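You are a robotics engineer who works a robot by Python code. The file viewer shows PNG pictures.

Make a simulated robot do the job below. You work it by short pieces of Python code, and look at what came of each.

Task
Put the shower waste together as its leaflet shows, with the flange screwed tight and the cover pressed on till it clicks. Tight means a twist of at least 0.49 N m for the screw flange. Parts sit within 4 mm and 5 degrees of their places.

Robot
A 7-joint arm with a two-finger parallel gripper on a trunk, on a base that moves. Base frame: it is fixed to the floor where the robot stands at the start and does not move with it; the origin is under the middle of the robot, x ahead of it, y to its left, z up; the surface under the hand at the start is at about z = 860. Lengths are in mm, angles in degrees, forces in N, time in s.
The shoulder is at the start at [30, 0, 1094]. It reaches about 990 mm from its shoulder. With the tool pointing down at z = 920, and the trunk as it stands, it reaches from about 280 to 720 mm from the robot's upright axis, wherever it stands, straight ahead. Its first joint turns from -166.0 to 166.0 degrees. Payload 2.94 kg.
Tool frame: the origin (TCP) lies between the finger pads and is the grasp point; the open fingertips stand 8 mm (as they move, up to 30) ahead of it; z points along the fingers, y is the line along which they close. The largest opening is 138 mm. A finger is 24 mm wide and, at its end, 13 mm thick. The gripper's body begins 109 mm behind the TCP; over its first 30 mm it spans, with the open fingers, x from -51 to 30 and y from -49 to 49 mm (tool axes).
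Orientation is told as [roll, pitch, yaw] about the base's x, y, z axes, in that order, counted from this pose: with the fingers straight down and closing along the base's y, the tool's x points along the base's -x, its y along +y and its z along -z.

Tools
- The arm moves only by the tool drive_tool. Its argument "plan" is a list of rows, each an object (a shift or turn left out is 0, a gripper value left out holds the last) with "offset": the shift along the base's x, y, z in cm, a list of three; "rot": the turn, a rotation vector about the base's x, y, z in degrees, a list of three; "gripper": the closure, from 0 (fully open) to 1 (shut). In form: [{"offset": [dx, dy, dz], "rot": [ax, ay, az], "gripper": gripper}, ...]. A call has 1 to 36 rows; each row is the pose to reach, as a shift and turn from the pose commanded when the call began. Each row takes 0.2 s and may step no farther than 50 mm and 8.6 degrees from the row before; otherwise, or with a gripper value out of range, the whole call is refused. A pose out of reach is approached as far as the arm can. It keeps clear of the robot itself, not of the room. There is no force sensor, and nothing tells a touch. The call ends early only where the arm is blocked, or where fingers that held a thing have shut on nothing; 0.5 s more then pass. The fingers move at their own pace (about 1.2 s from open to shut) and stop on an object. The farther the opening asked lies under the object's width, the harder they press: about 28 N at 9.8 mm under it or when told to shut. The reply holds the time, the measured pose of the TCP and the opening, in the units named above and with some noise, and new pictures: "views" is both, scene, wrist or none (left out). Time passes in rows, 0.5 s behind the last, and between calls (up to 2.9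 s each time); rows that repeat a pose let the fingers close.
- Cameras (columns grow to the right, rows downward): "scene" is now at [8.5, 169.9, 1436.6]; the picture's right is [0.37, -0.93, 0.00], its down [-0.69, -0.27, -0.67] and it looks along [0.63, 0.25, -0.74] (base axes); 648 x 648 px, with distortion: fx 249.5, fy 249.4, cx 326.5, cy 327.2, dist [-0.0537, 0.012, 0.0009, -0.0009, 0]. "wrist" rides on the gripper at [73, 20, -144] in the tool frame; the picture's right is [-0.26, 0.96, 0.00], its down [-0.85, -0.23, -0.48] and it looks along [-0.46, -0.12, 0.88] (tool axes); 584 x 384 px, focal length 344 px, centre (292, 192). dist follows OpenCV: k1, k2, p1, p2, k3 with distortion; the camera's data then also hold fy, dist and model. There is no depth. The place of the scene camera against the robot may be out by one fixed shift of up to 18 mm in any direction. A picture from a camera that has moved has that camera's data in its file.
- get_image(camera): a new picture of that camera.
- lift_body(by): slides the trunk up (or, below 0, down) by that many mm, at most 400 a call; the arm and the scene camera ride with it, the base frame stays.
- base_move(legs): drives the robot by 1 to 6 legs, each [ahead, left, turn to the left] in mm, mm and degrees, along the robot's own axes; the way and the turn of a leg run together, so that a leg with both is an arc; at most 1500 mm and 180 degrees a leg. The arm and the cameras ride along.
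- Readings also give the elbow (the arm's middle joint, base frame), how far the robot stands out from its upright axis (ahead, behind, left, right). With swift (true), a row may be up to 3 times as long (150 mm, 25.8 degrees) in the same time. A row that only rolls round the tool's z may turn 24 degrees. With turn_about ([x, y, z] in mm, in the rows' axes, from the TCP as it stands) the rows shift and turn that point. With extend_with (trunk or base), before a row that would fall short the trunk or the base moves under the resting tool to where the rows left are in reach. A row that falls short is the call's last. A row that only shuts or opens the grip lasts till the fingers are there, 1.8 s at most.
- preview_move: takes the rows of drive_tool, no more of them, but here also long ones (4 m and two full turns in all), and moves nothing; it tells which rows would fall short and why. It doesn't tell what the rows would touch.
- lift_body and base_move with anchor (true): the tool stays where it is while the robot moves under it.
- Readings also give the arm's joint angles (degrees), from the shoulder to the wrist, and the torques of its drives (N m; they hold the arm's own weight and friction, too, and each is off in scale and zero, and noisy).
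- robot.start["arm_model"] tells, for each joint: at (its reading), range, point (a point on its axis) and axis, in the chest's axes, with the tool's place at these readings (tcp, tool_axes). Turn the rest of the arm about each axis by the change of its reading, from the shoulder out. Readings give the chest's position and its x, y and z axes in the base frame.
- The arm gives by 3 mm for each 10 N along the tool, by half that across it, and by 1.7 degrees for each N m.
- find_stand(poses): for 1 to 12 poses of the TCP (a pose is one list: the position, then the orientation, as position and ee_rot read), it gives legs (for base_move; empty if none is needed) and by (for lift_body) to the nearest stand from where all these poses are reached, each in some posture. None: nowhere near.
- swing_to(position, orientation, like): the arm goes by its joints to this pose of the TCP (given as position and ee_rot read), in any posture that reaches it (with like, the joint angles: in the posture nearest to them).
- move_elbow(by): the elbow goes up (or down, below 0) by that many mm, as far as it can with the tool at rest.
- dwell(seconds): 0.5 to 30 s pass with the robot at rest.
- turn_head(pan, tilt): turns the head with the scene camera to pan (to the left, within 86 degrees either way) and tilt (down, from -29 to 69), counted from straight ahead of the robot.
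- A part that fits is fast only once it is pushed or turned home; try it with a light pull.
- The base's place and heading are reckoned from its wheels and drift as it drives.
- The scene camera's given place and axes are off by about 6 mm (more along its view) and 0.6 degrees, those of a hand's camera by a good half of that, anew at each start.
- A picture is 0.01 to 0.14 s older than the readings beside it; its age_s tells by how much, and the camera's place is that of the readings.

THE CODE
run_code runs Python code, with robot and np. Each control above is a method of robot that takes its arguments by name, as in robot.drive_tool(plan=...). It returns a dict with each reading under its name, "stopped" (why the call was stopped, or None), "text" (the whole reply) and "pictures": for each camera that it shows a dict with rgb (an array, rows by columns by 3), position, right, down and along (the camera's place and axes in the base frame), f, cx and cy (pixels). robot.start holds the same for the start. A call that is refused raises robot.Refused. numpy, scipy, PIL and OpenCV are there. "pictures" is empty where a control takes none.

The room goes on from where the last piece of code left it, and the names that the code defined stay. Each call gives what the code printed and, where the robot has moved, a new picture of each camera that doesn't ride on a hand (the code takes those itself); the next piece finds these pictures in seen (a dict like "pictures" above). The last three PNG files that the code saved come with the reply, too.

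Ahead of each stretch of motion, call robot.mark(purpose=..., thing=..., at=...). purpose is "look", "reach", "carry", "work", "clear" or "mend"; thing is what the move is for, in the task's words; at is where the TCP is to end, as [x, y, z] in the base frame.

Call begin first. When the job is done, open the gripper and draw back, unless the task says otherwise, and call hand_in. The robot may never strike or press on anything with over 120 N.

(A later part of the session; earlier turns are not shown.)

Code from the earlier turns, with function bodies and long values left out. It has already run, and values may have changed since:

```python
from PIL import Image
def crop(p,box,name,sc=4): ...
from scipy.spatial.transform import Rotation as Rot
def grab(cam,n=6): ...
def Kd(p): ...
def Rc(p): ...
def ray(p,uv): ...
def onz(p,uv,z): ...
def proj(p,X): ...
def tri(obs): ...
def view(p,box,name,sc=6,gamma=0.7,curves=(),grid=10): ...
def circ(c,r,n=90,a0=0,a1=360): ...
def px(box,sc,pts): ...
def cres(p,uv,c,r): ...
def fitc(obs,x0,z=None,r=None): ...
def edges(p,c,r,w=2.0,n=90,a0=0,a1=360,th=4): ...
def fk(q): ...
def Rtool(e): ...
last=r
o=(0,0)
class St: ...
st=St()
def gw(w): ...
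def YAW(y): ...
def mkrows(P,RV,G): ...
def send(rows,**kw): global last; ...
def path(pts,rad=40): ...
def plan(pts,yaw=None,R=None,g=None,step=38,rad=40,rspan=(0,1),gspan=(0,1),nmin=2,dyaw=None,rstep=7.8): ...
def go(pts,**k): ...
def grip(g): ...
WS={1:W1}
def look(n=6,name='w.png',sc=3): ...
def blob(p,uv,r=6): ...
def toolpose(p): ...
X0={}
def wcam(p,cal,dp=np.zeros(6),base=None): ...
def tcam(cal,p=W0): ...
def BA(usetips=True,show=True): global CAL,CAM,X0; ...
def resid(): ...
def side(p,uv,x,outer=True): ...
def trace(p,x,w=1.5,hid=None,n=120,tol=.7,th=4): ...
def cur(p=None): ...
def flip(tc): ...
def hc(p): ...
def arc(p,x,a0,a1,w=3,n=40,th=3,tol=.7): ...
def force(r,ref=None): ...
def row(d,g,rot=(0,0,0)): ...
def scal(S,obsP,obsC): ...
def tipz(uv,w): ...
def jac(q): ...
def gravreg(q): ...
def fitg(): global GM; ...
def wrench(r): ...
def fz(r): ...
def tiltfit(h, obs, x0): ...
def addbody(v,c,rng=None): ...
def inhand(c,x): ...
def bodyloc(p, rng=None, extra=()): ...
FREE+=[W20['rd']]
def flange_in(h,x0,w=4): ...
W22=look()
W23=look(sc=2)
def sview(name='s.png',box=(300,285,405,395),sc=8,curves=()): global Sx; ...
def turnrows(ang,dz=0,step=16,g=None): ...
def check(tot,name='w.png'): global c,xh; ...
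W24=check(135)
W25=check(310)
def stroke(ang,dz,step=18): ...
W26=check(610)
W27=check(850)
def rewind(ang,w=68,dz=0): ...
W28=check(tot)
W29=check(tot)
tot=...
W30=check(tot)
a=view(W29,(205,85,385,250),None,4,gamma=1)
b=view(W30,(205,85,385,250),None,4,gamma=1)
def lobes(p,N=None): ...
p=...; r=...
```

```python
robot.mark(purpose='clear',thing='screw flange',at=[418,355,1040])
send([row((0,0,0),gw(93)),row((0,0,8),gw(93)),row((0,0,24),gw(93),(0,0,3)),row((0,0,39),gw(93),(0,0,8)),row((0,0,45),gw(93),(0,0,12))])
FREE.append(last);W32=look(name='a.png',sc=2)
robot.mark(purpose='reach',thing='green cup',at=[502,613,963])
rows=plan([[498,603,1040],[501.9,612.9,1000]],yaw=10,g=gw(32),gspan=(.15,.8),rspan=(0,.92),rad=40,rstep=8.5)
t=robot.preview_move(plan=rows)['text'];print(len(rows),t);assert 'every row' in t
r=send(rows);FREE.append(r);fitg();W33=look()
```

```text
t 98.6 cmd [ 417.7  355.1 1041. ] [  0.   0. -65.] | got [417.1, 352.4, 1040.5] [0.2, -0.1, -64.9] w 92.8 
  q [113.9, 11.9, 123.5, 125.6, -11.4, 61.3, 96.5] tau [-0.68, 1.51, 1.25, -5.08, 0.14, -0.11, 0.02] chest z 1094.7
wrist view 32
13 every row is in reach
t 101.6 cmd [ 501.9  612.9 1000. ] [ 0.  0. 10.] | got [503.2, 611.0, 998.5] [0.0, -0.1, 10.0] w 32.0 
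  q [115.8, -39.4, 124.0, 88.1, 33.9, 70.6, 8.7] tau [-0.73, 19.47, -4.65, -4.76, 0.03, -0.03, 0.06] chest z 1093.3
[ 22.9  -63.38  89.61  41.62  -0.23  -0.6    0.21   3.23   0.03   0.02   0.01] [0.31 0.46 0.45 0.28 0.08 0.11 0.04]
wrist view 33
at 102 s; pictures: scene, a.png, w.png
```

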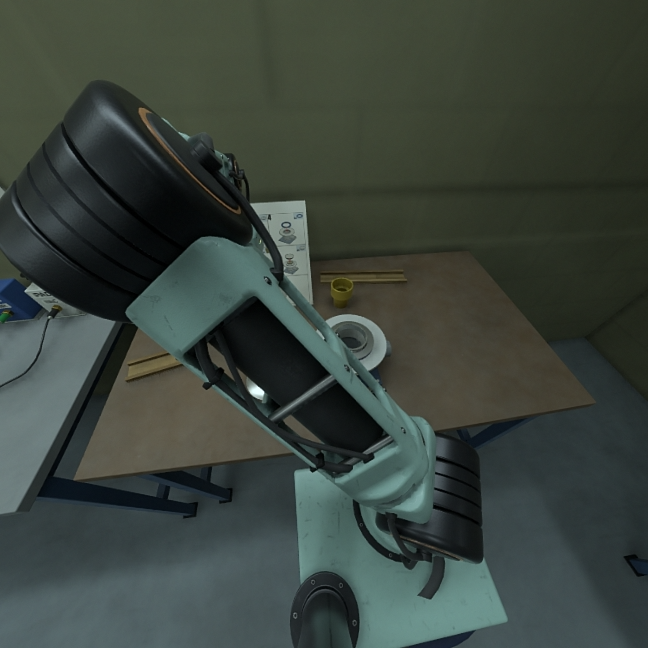

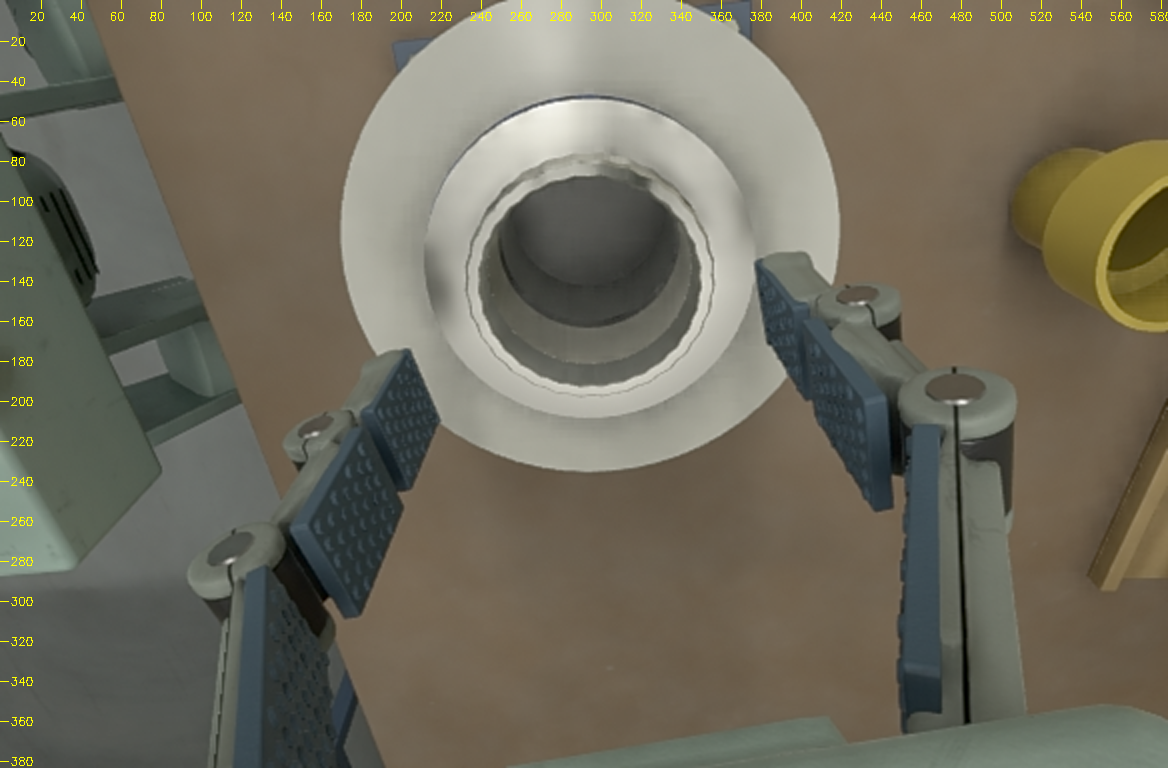

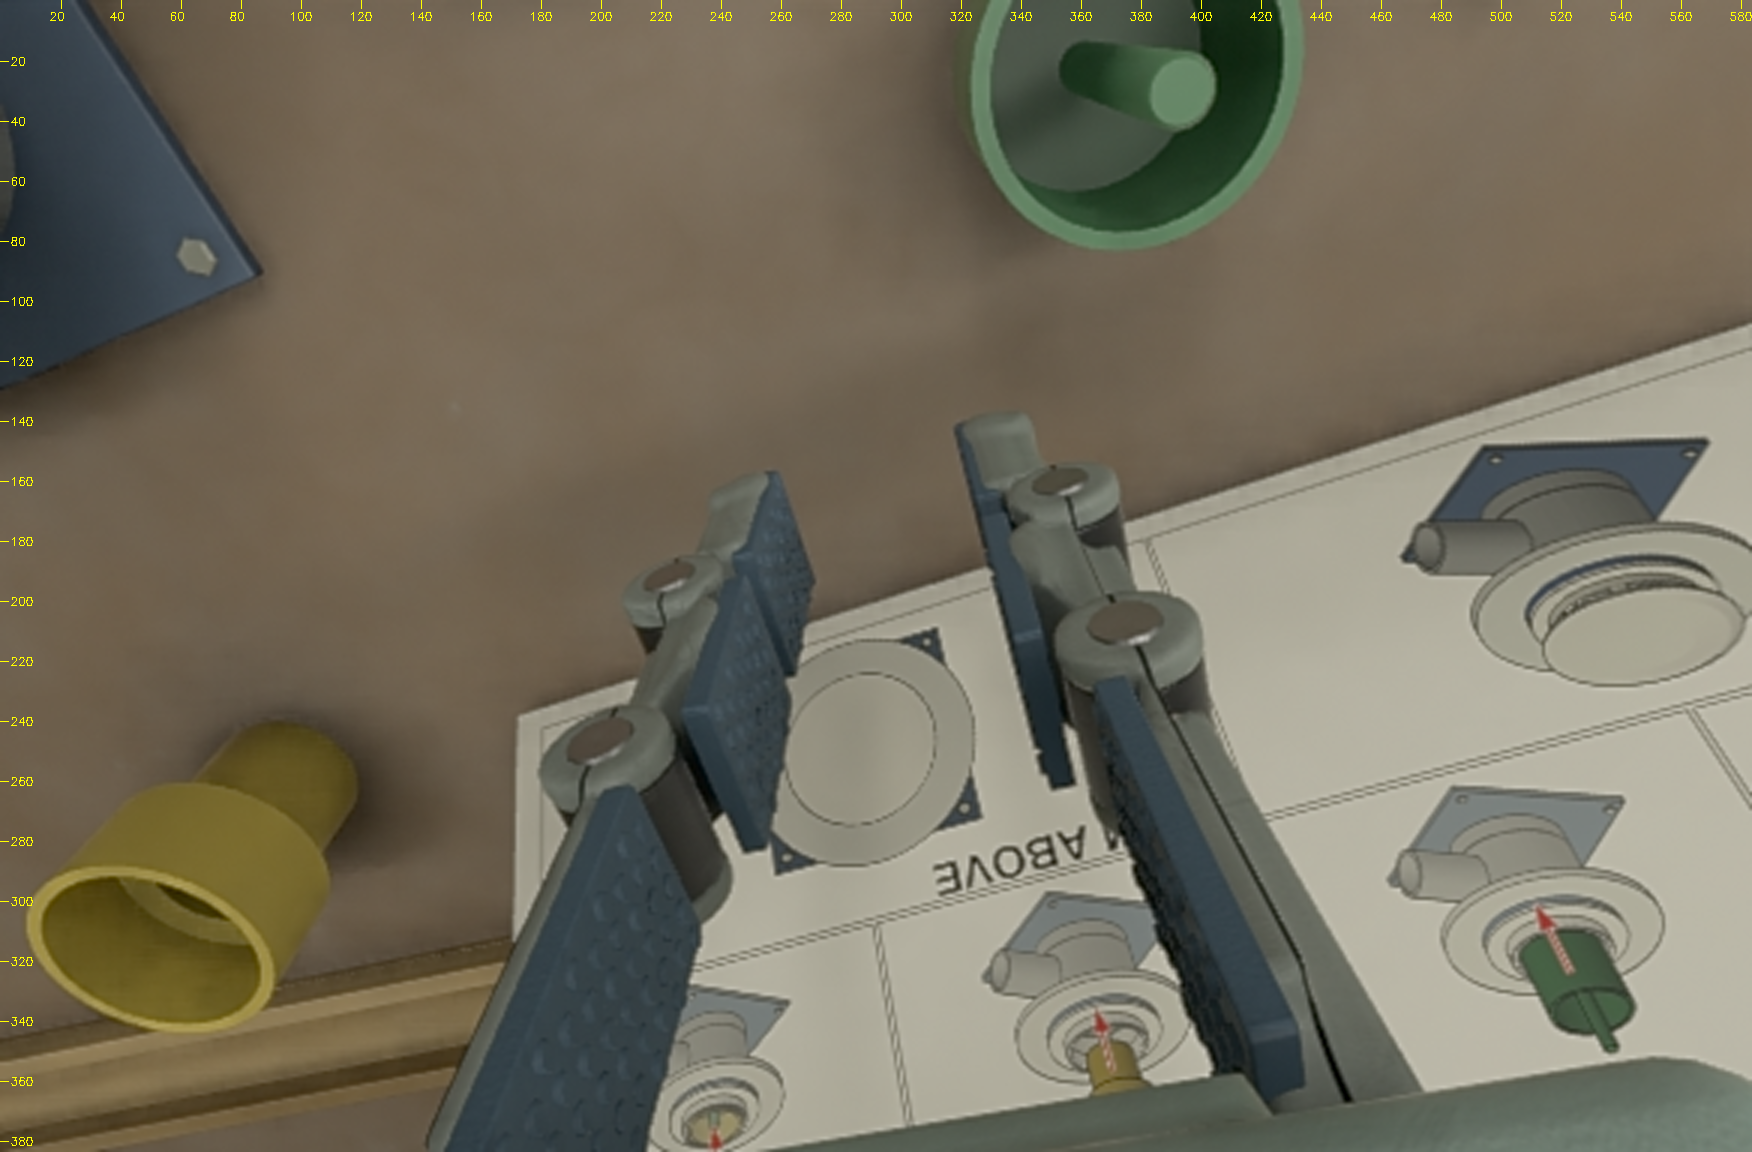

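```python
print(r['text']);print({k:v for k,v in W33.items() if k not in('rgb','rgbf','rd')})
c=cur();print('bD',proj(c,X0['bD']),blob(W33,(65,85),10),'yel',proj(c,X0['yel'][:3]),'stem',proj(c,X0['stem']),'leaflet',proj(c,[618.7,480.7,860]))
print('stem now',onz(c,(394,30.5),953.8),'bolt',onz(c,blob(W33,(65,85),10),866.6))
p_,R_,pts=fk(r['joint angles']);C=np.array(r['chest axes']).T;print('fk',C@p_+r['chest position'],Rot.from_matrix(C@R_@np.diag([-1,1,-1])).as_euler('xyz',degrees=True))
S=sview('a.png',(120,100,440,420),4);q=look(name='w.png',sc=2)
```

```text
time_s: 101.6
position: [503.2, 611.0, 998.5]
ee_rot: [0.0, -0.1, 10.0]
gripper_width: 32.0
joint angles: [115.8, -39.4, 124.0, 88.1, 33.9, 70.6, 8.7]
joint torques: [-0.73, 19.47, -4.65, -4.76, 0.03, -0.03, 0.06]
elbow: [187.5, 482.3, 1360.1]
joints allow a turn about the tool's z of: [180.0, -190.0]
trunk travel left (down, up): [-314.0, 139.0]
robot x, y, heading: [84.2, 241.3, 16.0]
stands out: [553.0, 283.0, 293.0, 283.0]
chest position: [87.9, 241.6, 1093.3]
chest axes: [[0.9625, 0.2712, 0.0], [-0.2712, 0.9625, 0.0001], [0.0, -0.0001, 1.0]]
head pan, tilt: [-7.9, 49.9]
{'position': array([ 427.1,  619.1, 1143.4]), 'right': array([0.09, 1.  , 0.  ]), 'down': array([ 0.87, -0.08,  0.48]), 'along': array([ 0.48, -0.04, -0.88]), 'f': 344.4, 'cx': 292.0, 'cy': 192.0, 'age_s': 0.04, 'sd': array([0., 0., 0.])}
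bD [[65.44 85.3 ]] [65.09 84.93] yel [[ 50.24 317.29]] stem [[296.3 154.9]] leaflet [[174.36 237.63]]
stem now [439.54 667.32 953.8 ] bolt [462.59 435.37 866.6 ]
fk [504.08 611.12 998.95] [ 0.07 -0.17  9.88]
wrist view 34
at 102 s; pictures: a.png, w.png
```

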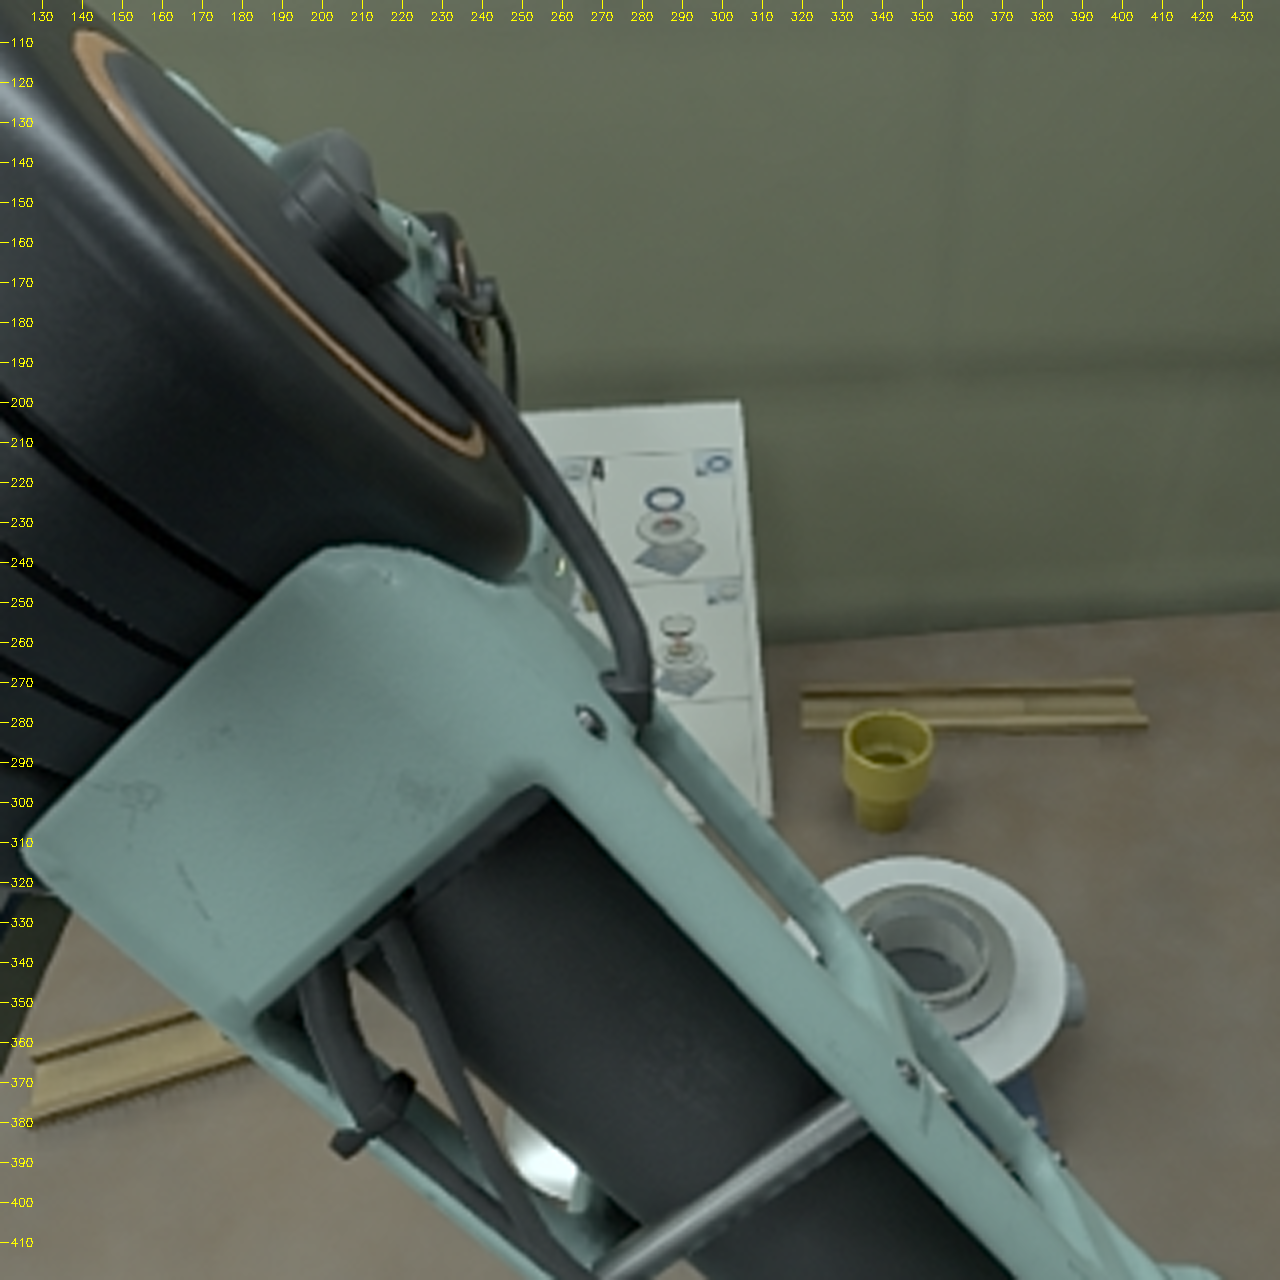

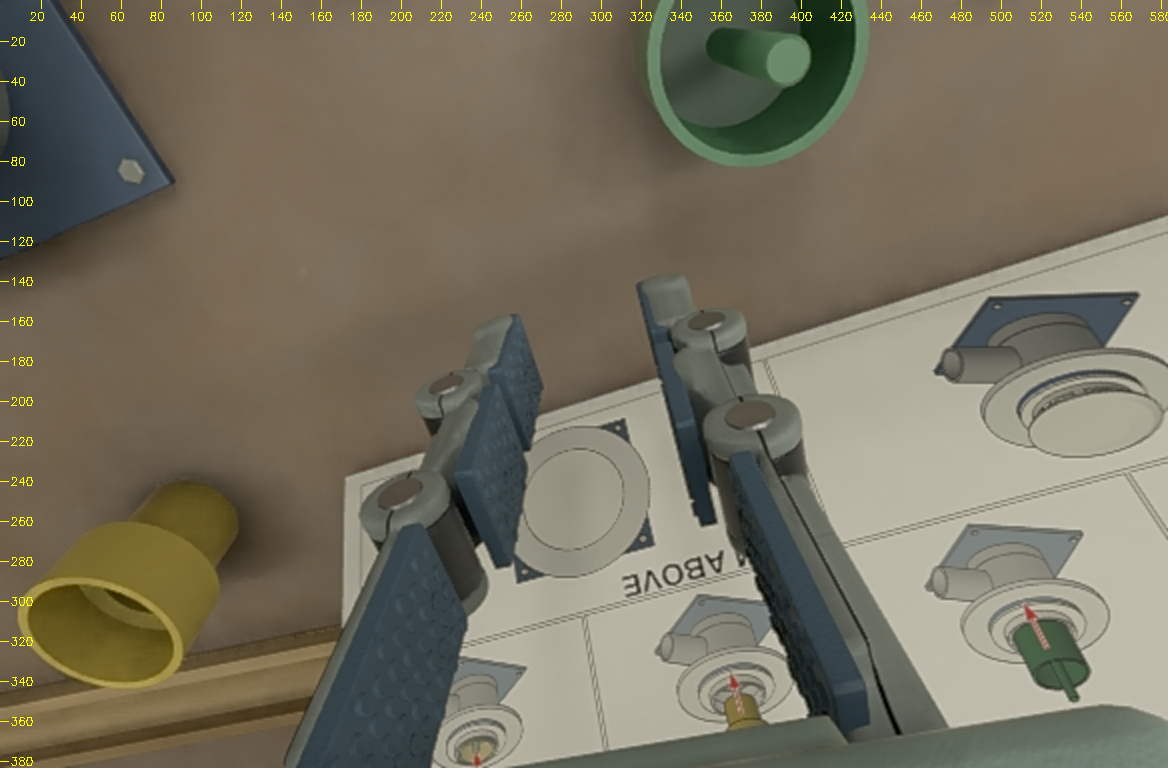

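```python
xg=np.array([439.5,667.3,920.7,32.01]);uv=trace(c,xg,w=3);xg,e=fitc([(c,uv)],xg,r=32.01);print(len(uv),xg,e)
xs=np.r_[439.5,667.3,953.8,6];uv=trace(c,xs,w=2,n=40);print(fitc([(c,uv)],xs,z=953.8))
robot.mark(purpose='reach',thing='green cup',at=[float(xg[0]),float(xg[1]),963])
r=go([[xg[0],xg[1],996]],step=28);W35=look();c=cur()
uv=trace(c,xg,w=5);x,e=fitc([(c,uv)],xg,r=32.01);print(len(uv),x,e,c['tcp'])
```

```text
76 [439.34 666.67 920.42  32.01] 0.07319064285073756
(array([439.37, 667.3 , 953.8 ,   5.4 ]), np.float64(0.20537074503749014))
t 103.1 cmd [439.34 666.67 996.  ] [ 0.  0. 10.] | got [441.0, 665.0, 995.5] [0.0, -0.2, 10.0] w 32.0 
  q [106.1, -39.8, 123.0, 88.9, 34.7, 70.3, 17.0] tau [-0.33, 19.03, -4.56, -4.62, 0.12, 0.09, 0.0] chest z 1093.3
wrist view 35
55 [442.43 667.54 907.61  32.01] 0.24738419483099194 [440.99 664.96 995.66]
at 103 s; pictures: scene, w.png
```

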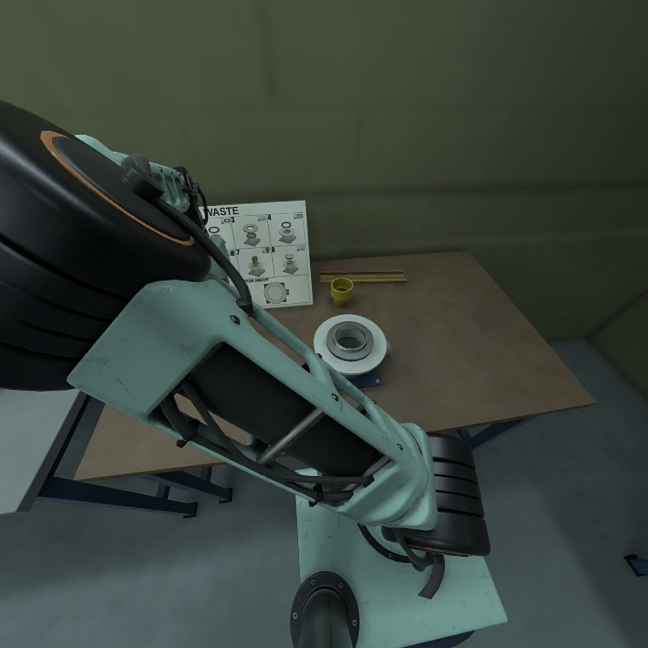

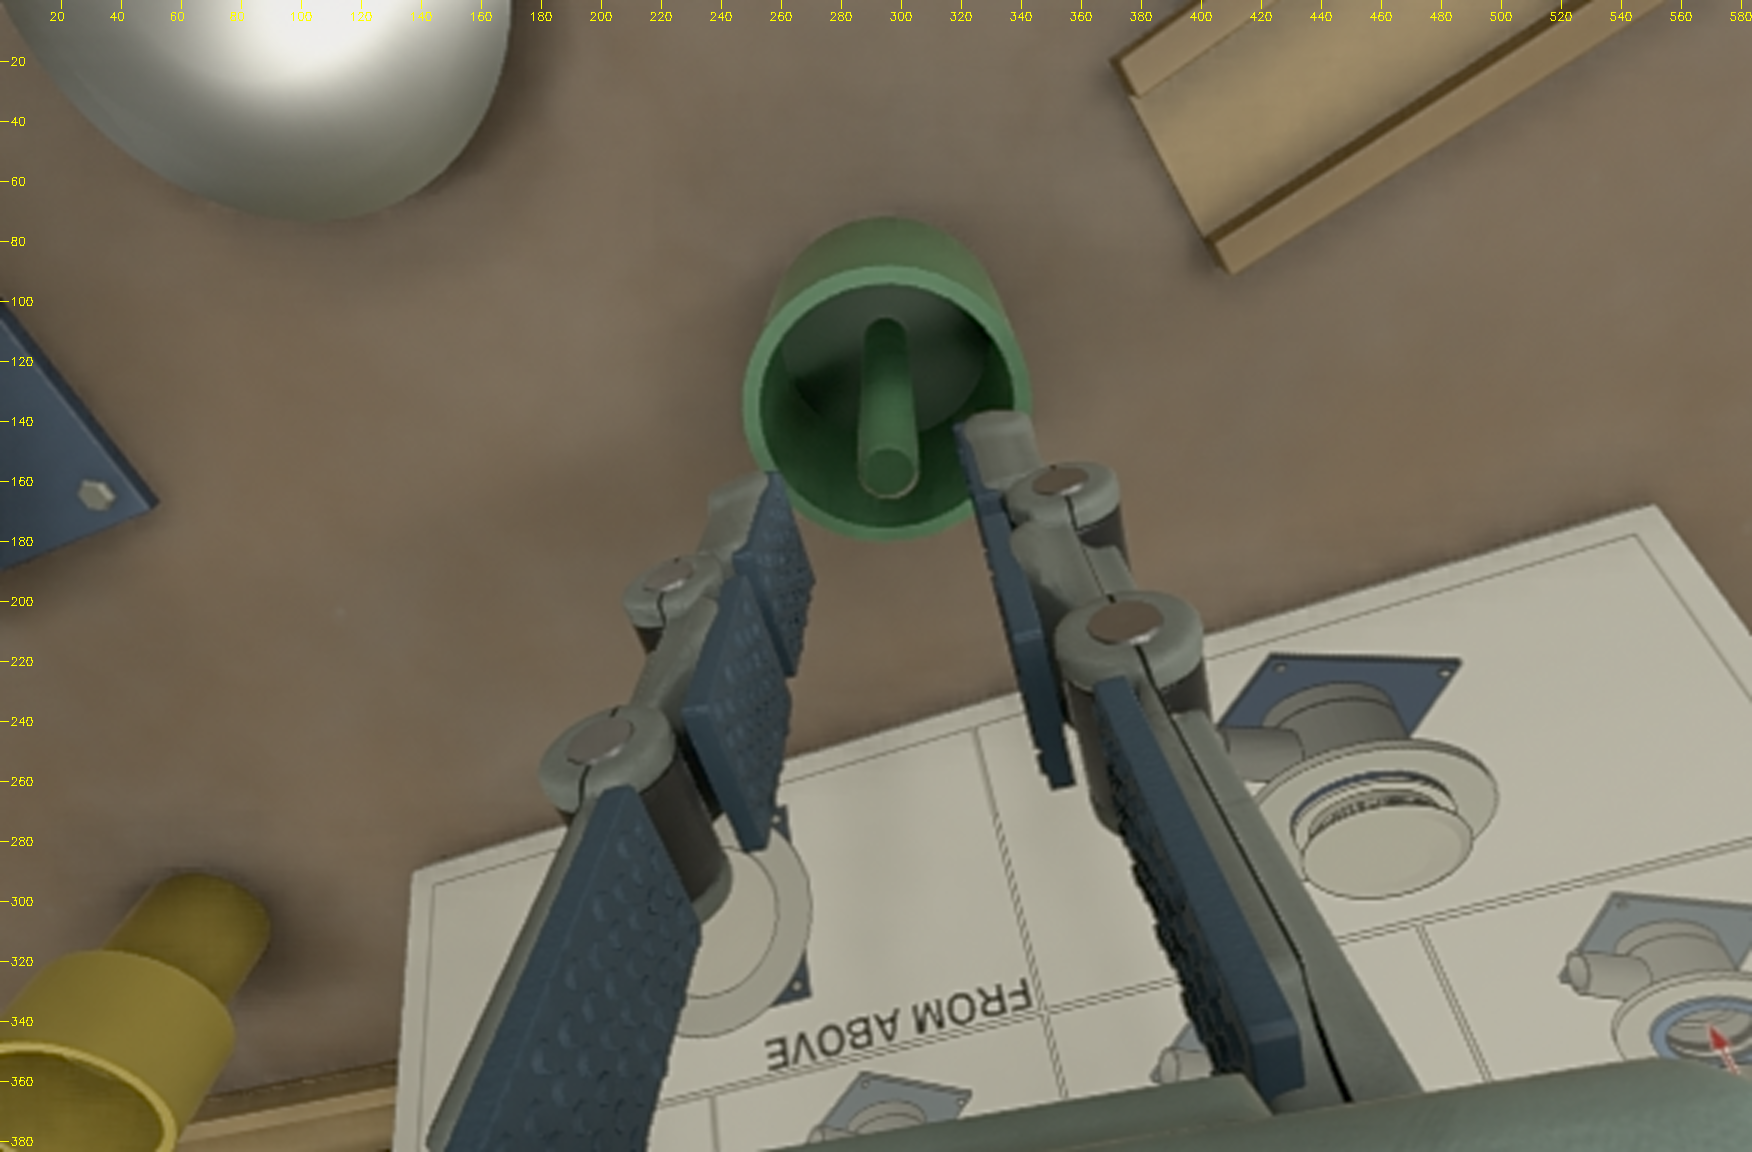

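```python
uv=trace(c,xg,w=2);x,e=fitc([(c,uv)],xg,r=32.01);print(len(uv),x,e,c['tcp'],onz(c,px(o,3,(889,473)),953.8))
d=x[:2]-c['tcp'][:2];print(d);assert np.linalg.norm(d)<4 and abs(x[2]-920.7)<3
tgt=np.r_[st.p[:2]+.8*d,963.3]
r=go([tgt+[0,0,20],tgt],step=14,rad=5,g=gw(26),gspan=(0,.1));print(fz(r));W36=look(sc=2)
def cup_in(h,x0,w=2.2):
    uv=trace(h,np.r_[x0[:3],32.01],w=w);x,e=fitc([(h,uv)],np.r_[x0[:3],32],r=32.01);print('cup',len(uv),x,round(e,2));return x,uv
h=hc(W36);xc,uv=cup_in(h,[0,0,-42.5])
view(h,(220,70,370,240),'a.png',6,curves=[proj(h,circ(xc,32.01)),proj(h,circ(xc+[0,0,33.1,0],5.9,30)),proj(h,circ(xc+[0,0,-59.7,0],32.01))]);
```

```text
97 [439.39 666.27 920.24  32.01] 0.14227637022741185 [440.99 664.96 995.66] [439.81 666.43 953.8 ]
[-1.6   1.31]
t 104.5 cmd [438.05 667.72 963.3 ] [ 0.  0. 10.] | got [438.0, 666.4, 962.6] [0.0, -0.2, 10.0] w 26.1 
  q [106.8, -41.6, 125.4, 91.4, 36.1, 66.1, 16.2] tau [0.51, 18.6, -4.58, -4.47, 0.13, -0.06, -0.06] chest z 1094.5
[ 0.12 -1.4   1.32 -0.12]
wrist view 36
cup 80 [  1.02  -0.46 -42.8   32.01] 0.12
at 105 s; pictures: scene, w.png, a.png
```

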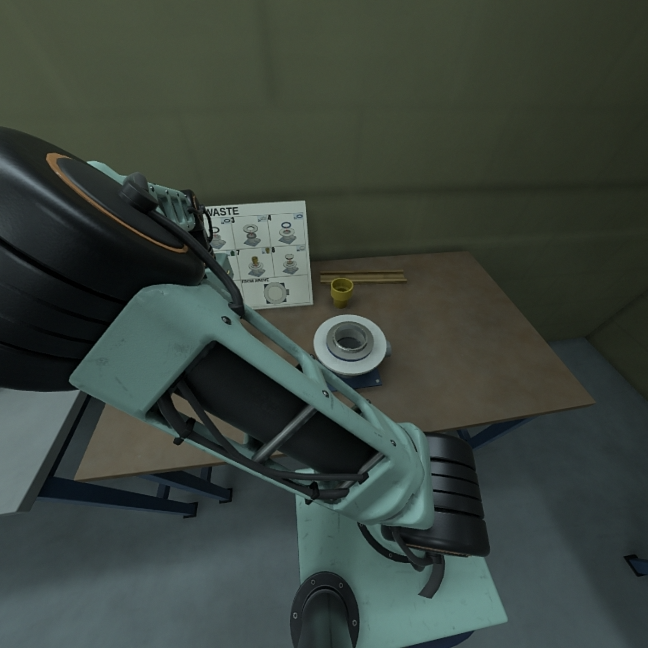

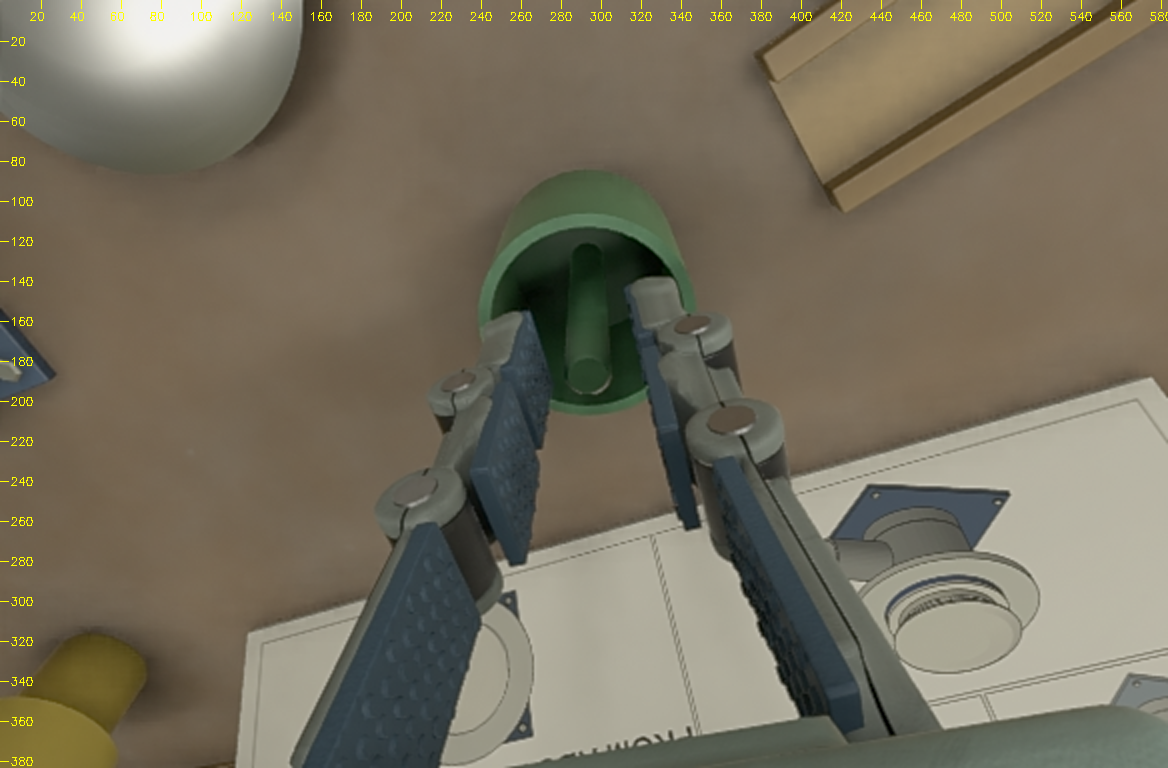

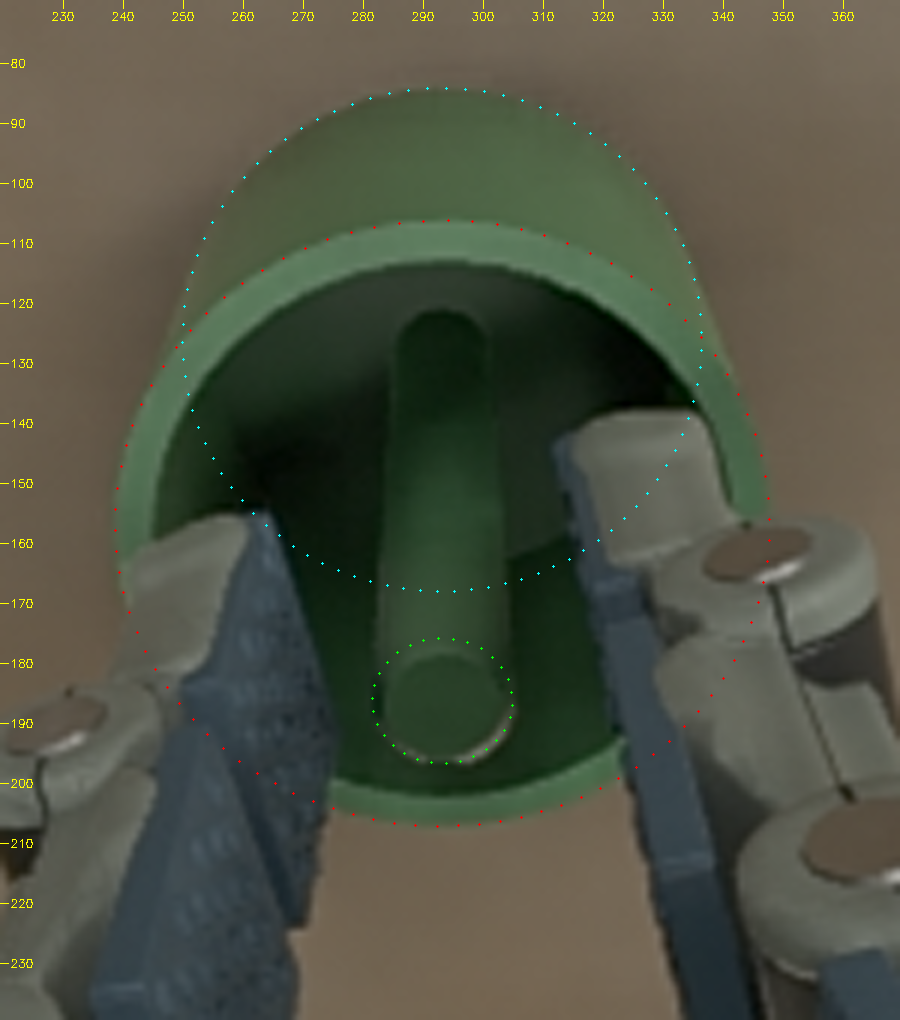

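```python
r=send([row((.8,-.3,0),gw(19)),row((.8,-.3,0),gw(2))]);print(fz(r))
assert 8<r['gripper_width']<14
robot.mark(purpose='carry',thing='green cup',at=[418,355,985])
rows=plan([[437,655,1122],[418,355,1125],[418,355,1092]],rad=55)
t=robot.preview_move(plan=rows)['text'];print(len(rows),t);assert 'every row' in t
r=send(rows);F0=fz(r);print(F0);W37=look()
def cup_pose(p,x0):
    h=hc(p);x,uv=cup_in(h,x0);uvb=arc(h,x+[0,0,-59.7,0],125,205,w=3)
    xt,e=tiltfit(h,[(uv,32.01,0),(uvb,32.01,-59.7)],x);print('cup pose',xt,e);return xt
cup_pose(W36,xc);xc=cup_pose(W37,[0,0,-42.8])
c=bodyloc(W37);print(inhand(c,xc),inhand(c,xc[:3]+Rot.from_rotvec([*xc[3:],0],degrees=True).apply([0,0,-59.7])))
```

```text
t 105.5 cmd [438.85 667.42 963.3 ] [ 0.  0. 10.] | got [439.7, 665.7, 963.2] [0.0, -0.2, 10.0] w 12.1 
  q [106.9, -41.6, 125.3, 91.4, 36.2, 66.1, 16.0] tau [-0.71, 19.84, -4.93, -4.22, 0.02, -0.09, 0.04] chest z 1094.5
[ 0.54 -0.84  0.34 -0.06]
16 every row is in reach
t 109.1 cmd [ 418.  355. 1092.] [ 0.  0. 10.] | got [418.9, 353.7, 1092.2] [0.0, -0.2, 10.0] w 12.1 
  q [98.0, 24.9, 118.5, 119.4, -22.7, 74.1, 35.1] tau [0.07, -2.18, 3.51, -5.43, -0.01, -0.01, 0.01] chest z 1094.3
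[-0.18  0.74 -0.3   0.05]
wrist view 37
cup 82 [  1.07  -0.52 -42.91  32.01] 0.11
cup pose [  1.06  -0.51 -42.9   -0.05   0.01] 0.11006339940594964
cup 75 [  0.15  -0.11 -43.02  32.01] 0.13
cup pose [  0.08  -0.09 -42.83   0.17   0.27] 0.10905308646238837
bodyloc [ 0.    0.18 -0.84] 0.04893469740557271 tcp [ 418.73  353.84 1091.05]
[ 418.92  353.74 1048.22] [418.73 353.83 988.52]
at 109 s; pictures: scene, w.png
```

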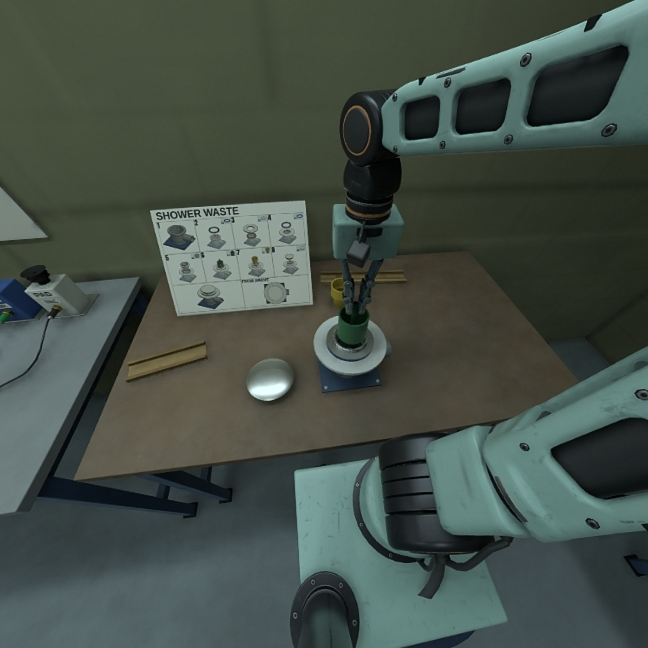

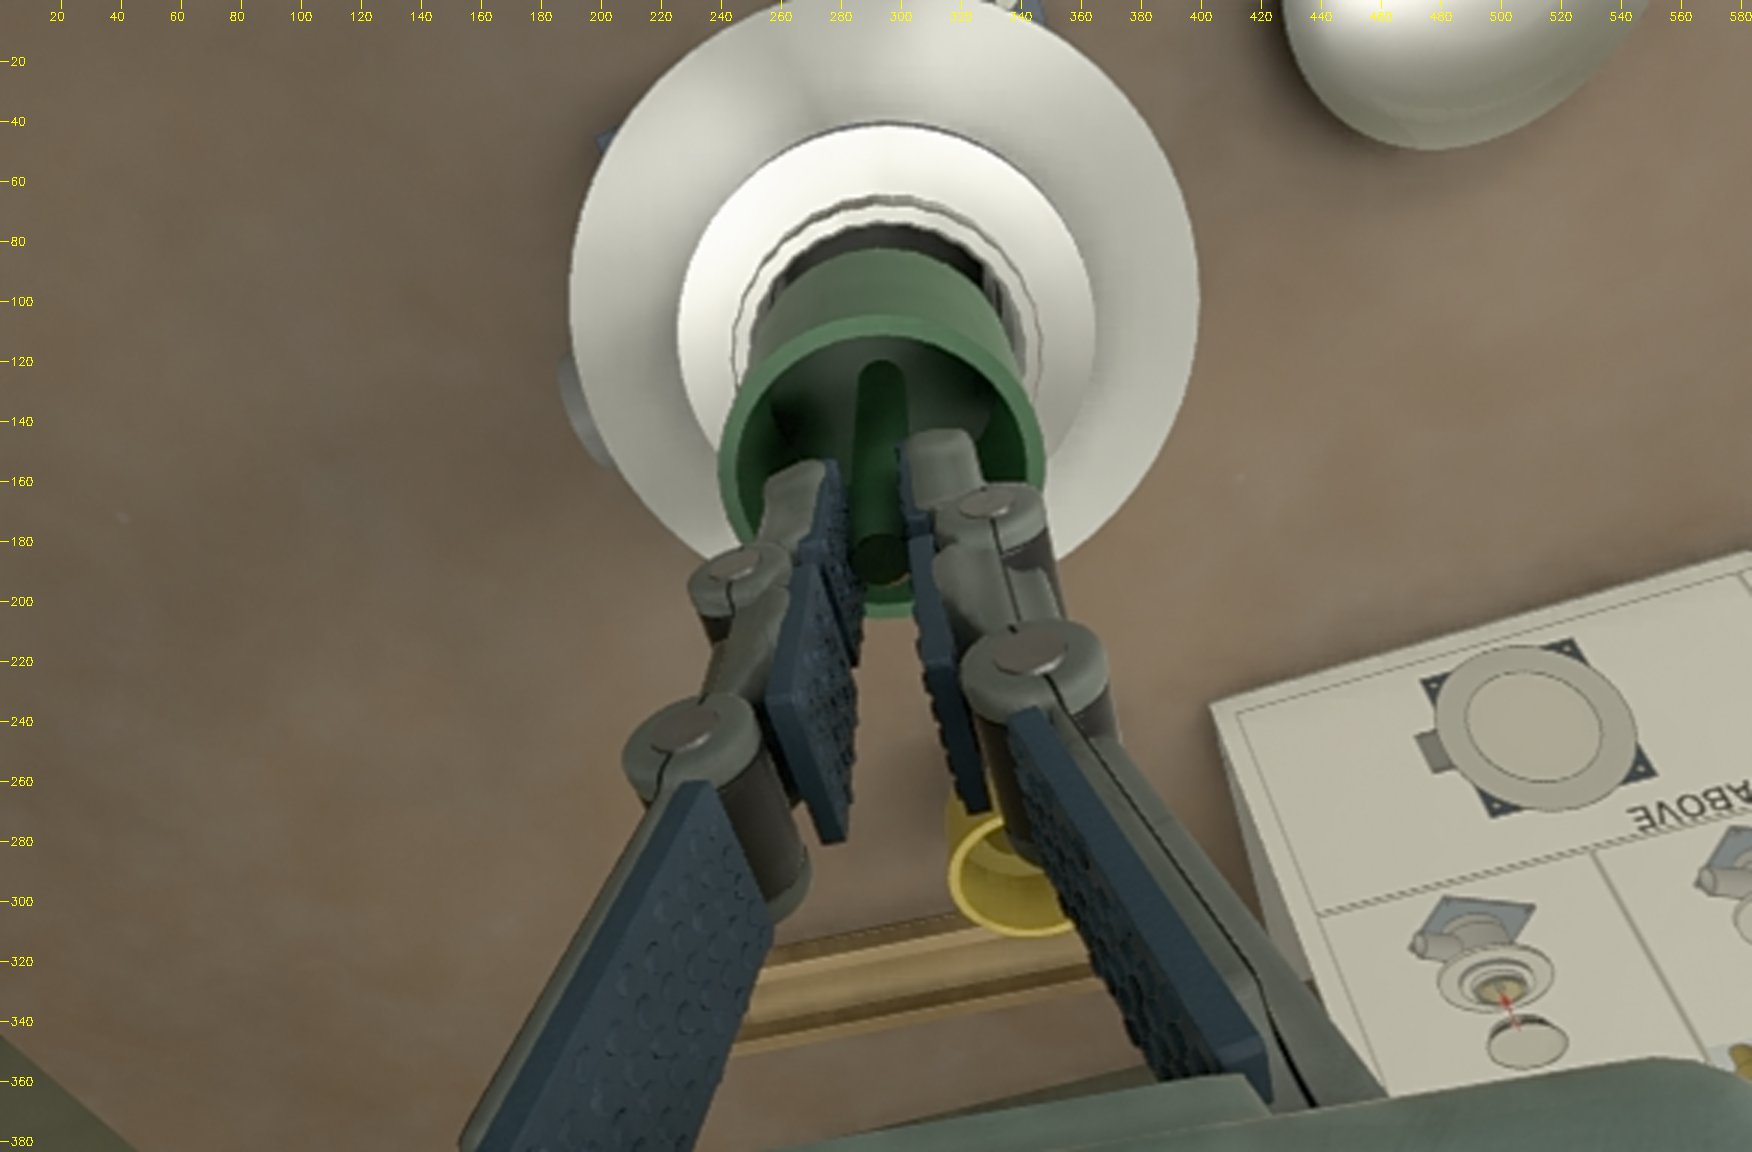

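```python
BC=np.array([417.95,355.1])
r=go([[417.4,356,1084],[417.4,356,1061]],step=10,rad=3);f=fz(r)-F0;print(f)
p=look(n=4,sc=2,name='a.png');c=bodyloc(p);x,_=cup_in(hc(p),xc);P=inhand(c,x);print(P)
if abs(f[2])<4 and np.linalg.norm(P[:2]-BC)<1.5:
    xy=st.p[:2]+.7*(BC-P[:2])
    r=go([np.r_[xy,1050],np.r_[xy,1019]],step=12,rad=3);f=fz(r)-F0;print(f)
    if abs(f[2])<4:
        r=go([np.r_[xy,985.5]],step=12);f=fz(r)-F0;print(f)
    p=look(n=4);c=bodyloc(p);x,_=cup_in(hc(p),xc);P=inhand(c,x);print(P)
```

```text
t 110.8 cmd [ 417.4  356.  1061. ] [ 0.  0. 10.] | got [417.3, 356.5, 1059.0] [0.0, -0.2, 10.0] w 12.1 
  q [96.0, 23.6, 114.7, 123.4, -23.1, 68.5, 35.3] tau [0.08, -2.91, 3.39, -4.82, -0.04, -0.03, 0.02] chest z 1094.3
[-0.12 -0.33  1.25 -0.01]
wrist view 38
bodyloc [-0.11  0.3   0.19] 0.04863166285364332 tcp [ 417.1   356.12 1059.34]
cup 71 [  0.11  -0.11 -42.96  32.01] 0.14
[ 417.34  356.01 1016.38]
t 112.5 cmd [ 417.83  355.36 1019.  ] [ 0.  0. 10.] | got [419.1, 354.0, 1017.7] [0.0, -0.2, 10.0] w 12.1 
  q [91.3, 21.2, 106.6, 127.6, -23.5, 60.7, 34.3] tau [0.22, -3.48, 3.47, -5.11, 0.0, -0.01, 0.04] chest z 1094.3
[ 0.1  -0.36 -1.21  0.01]
t 113.7 cmd [417.83 355.36 985.5 ] [ 0.  0. 10.] | got [417.4, 353.8, 986.8] [0.0, -0.2, 10.0] w 12.1 
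  q [85.4, 18.6, 98.2, 130.6, -23.0, 54.2, 33.0] tau [0.42, -4.03, 1.97, -3.89, -0.28, -0.21, 0.02] chest z 1094.5
[-1.63  0.38  4.22  0.03]
wrist view 39
bodyloc [0.28 0.54 0.18] 0.053259743319516606 tcp [417.82 354.56 986.96]
cup 38 [  0.5   -0.48 -43.36  32.01] 0.25
[418.53 354.13 943.6 ]
at 114 s; pictures: scene, a.png, w.png
```

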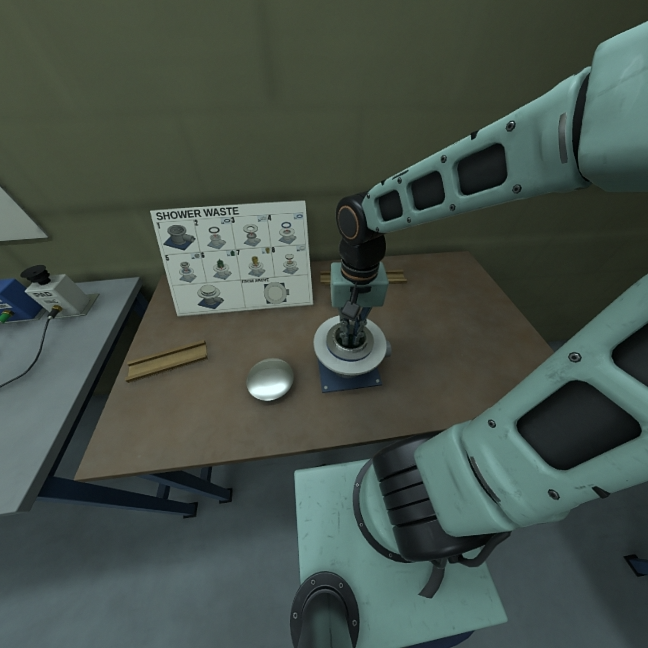

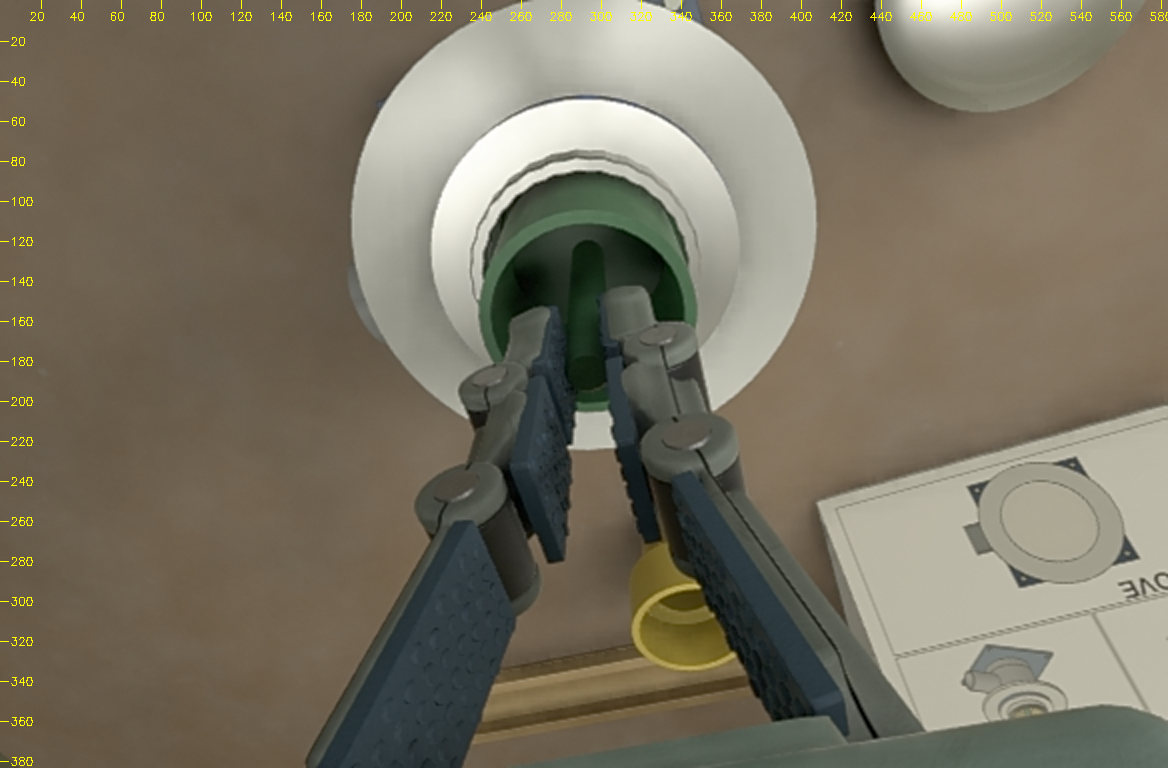

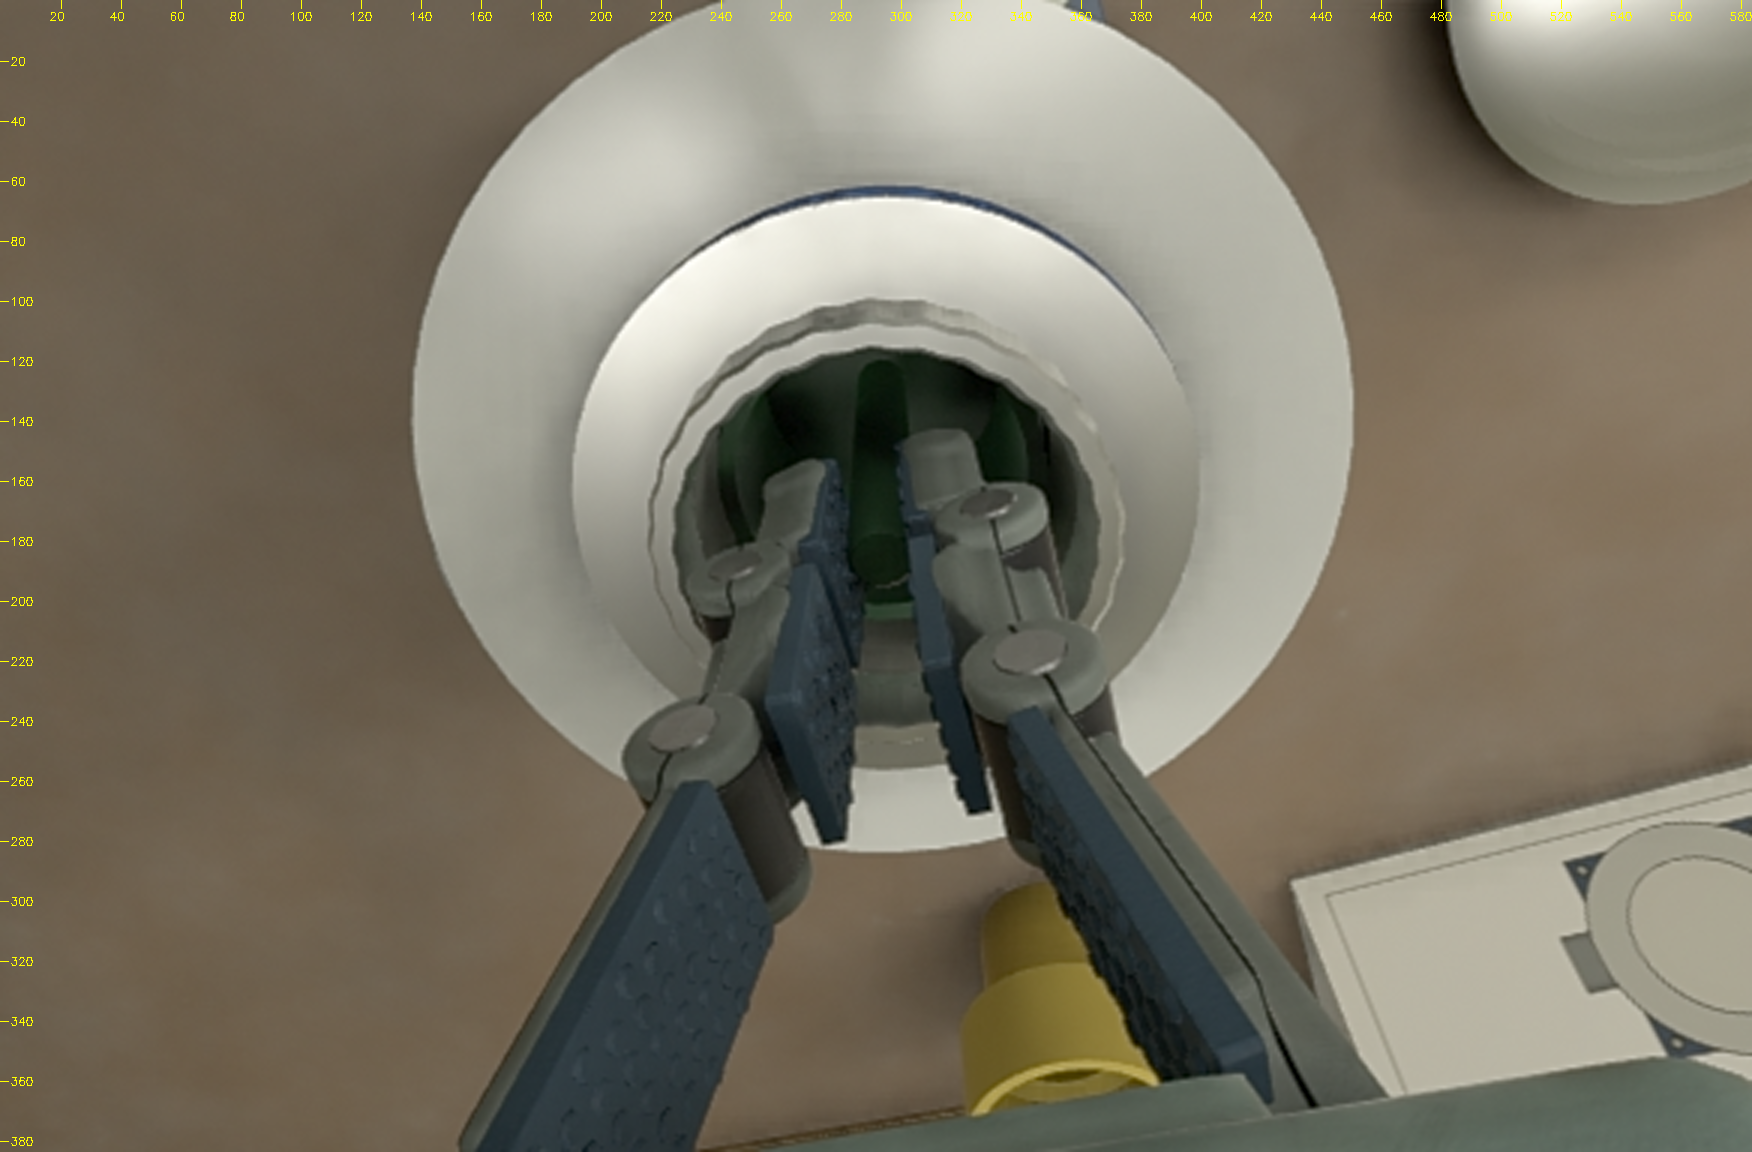

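```python
robot.mark(purpose='work',thing='green cup',at=[418,355,986])
r=send([row((0,.3,-1.5),st.g),row((0,.3,-3.5),st.g)]);print(fz(r)-F0)
p=look(n=4,sc=2);c=bodyloc(p);x,_=cup_in(hc(p),xc);print(inhand(c,x))
a=view(WS[39],(235,105,355,225),None,6,gamma=.45);b=view(p,(235,105,355,225),None,6,gamma=.45);Image.fromarray(np.hstack([a,b])).save('c.png')
```

```text
t 114.3 cmd [417.83 355.66 982.  ] [ 0.  0. 10.] | got [417.5, 353.9, 986.7] [-0.1, -0.2, 10.0] w 12.1 
  q [84.8, 18.5, 97.6, 130.5, -23.0, 54.2, 33.0] tau [-0.48, -3.73, 0.97, -2.4, -0.03, -0.54, -0.03] chest z 1094.1
[-2.56 -0.83 11.88  0.08]
wrist view 40
bodyloc [0.2  0.58 0.19] 0.06077198934439523 tcp [417.86 354.67 986.81]
cup 33 [  0.39  -0.5  -43.35  32.01] 0.2
[418.47 354.18 943.46]
at 114 s; pictures: scene, w.png, c.png
```

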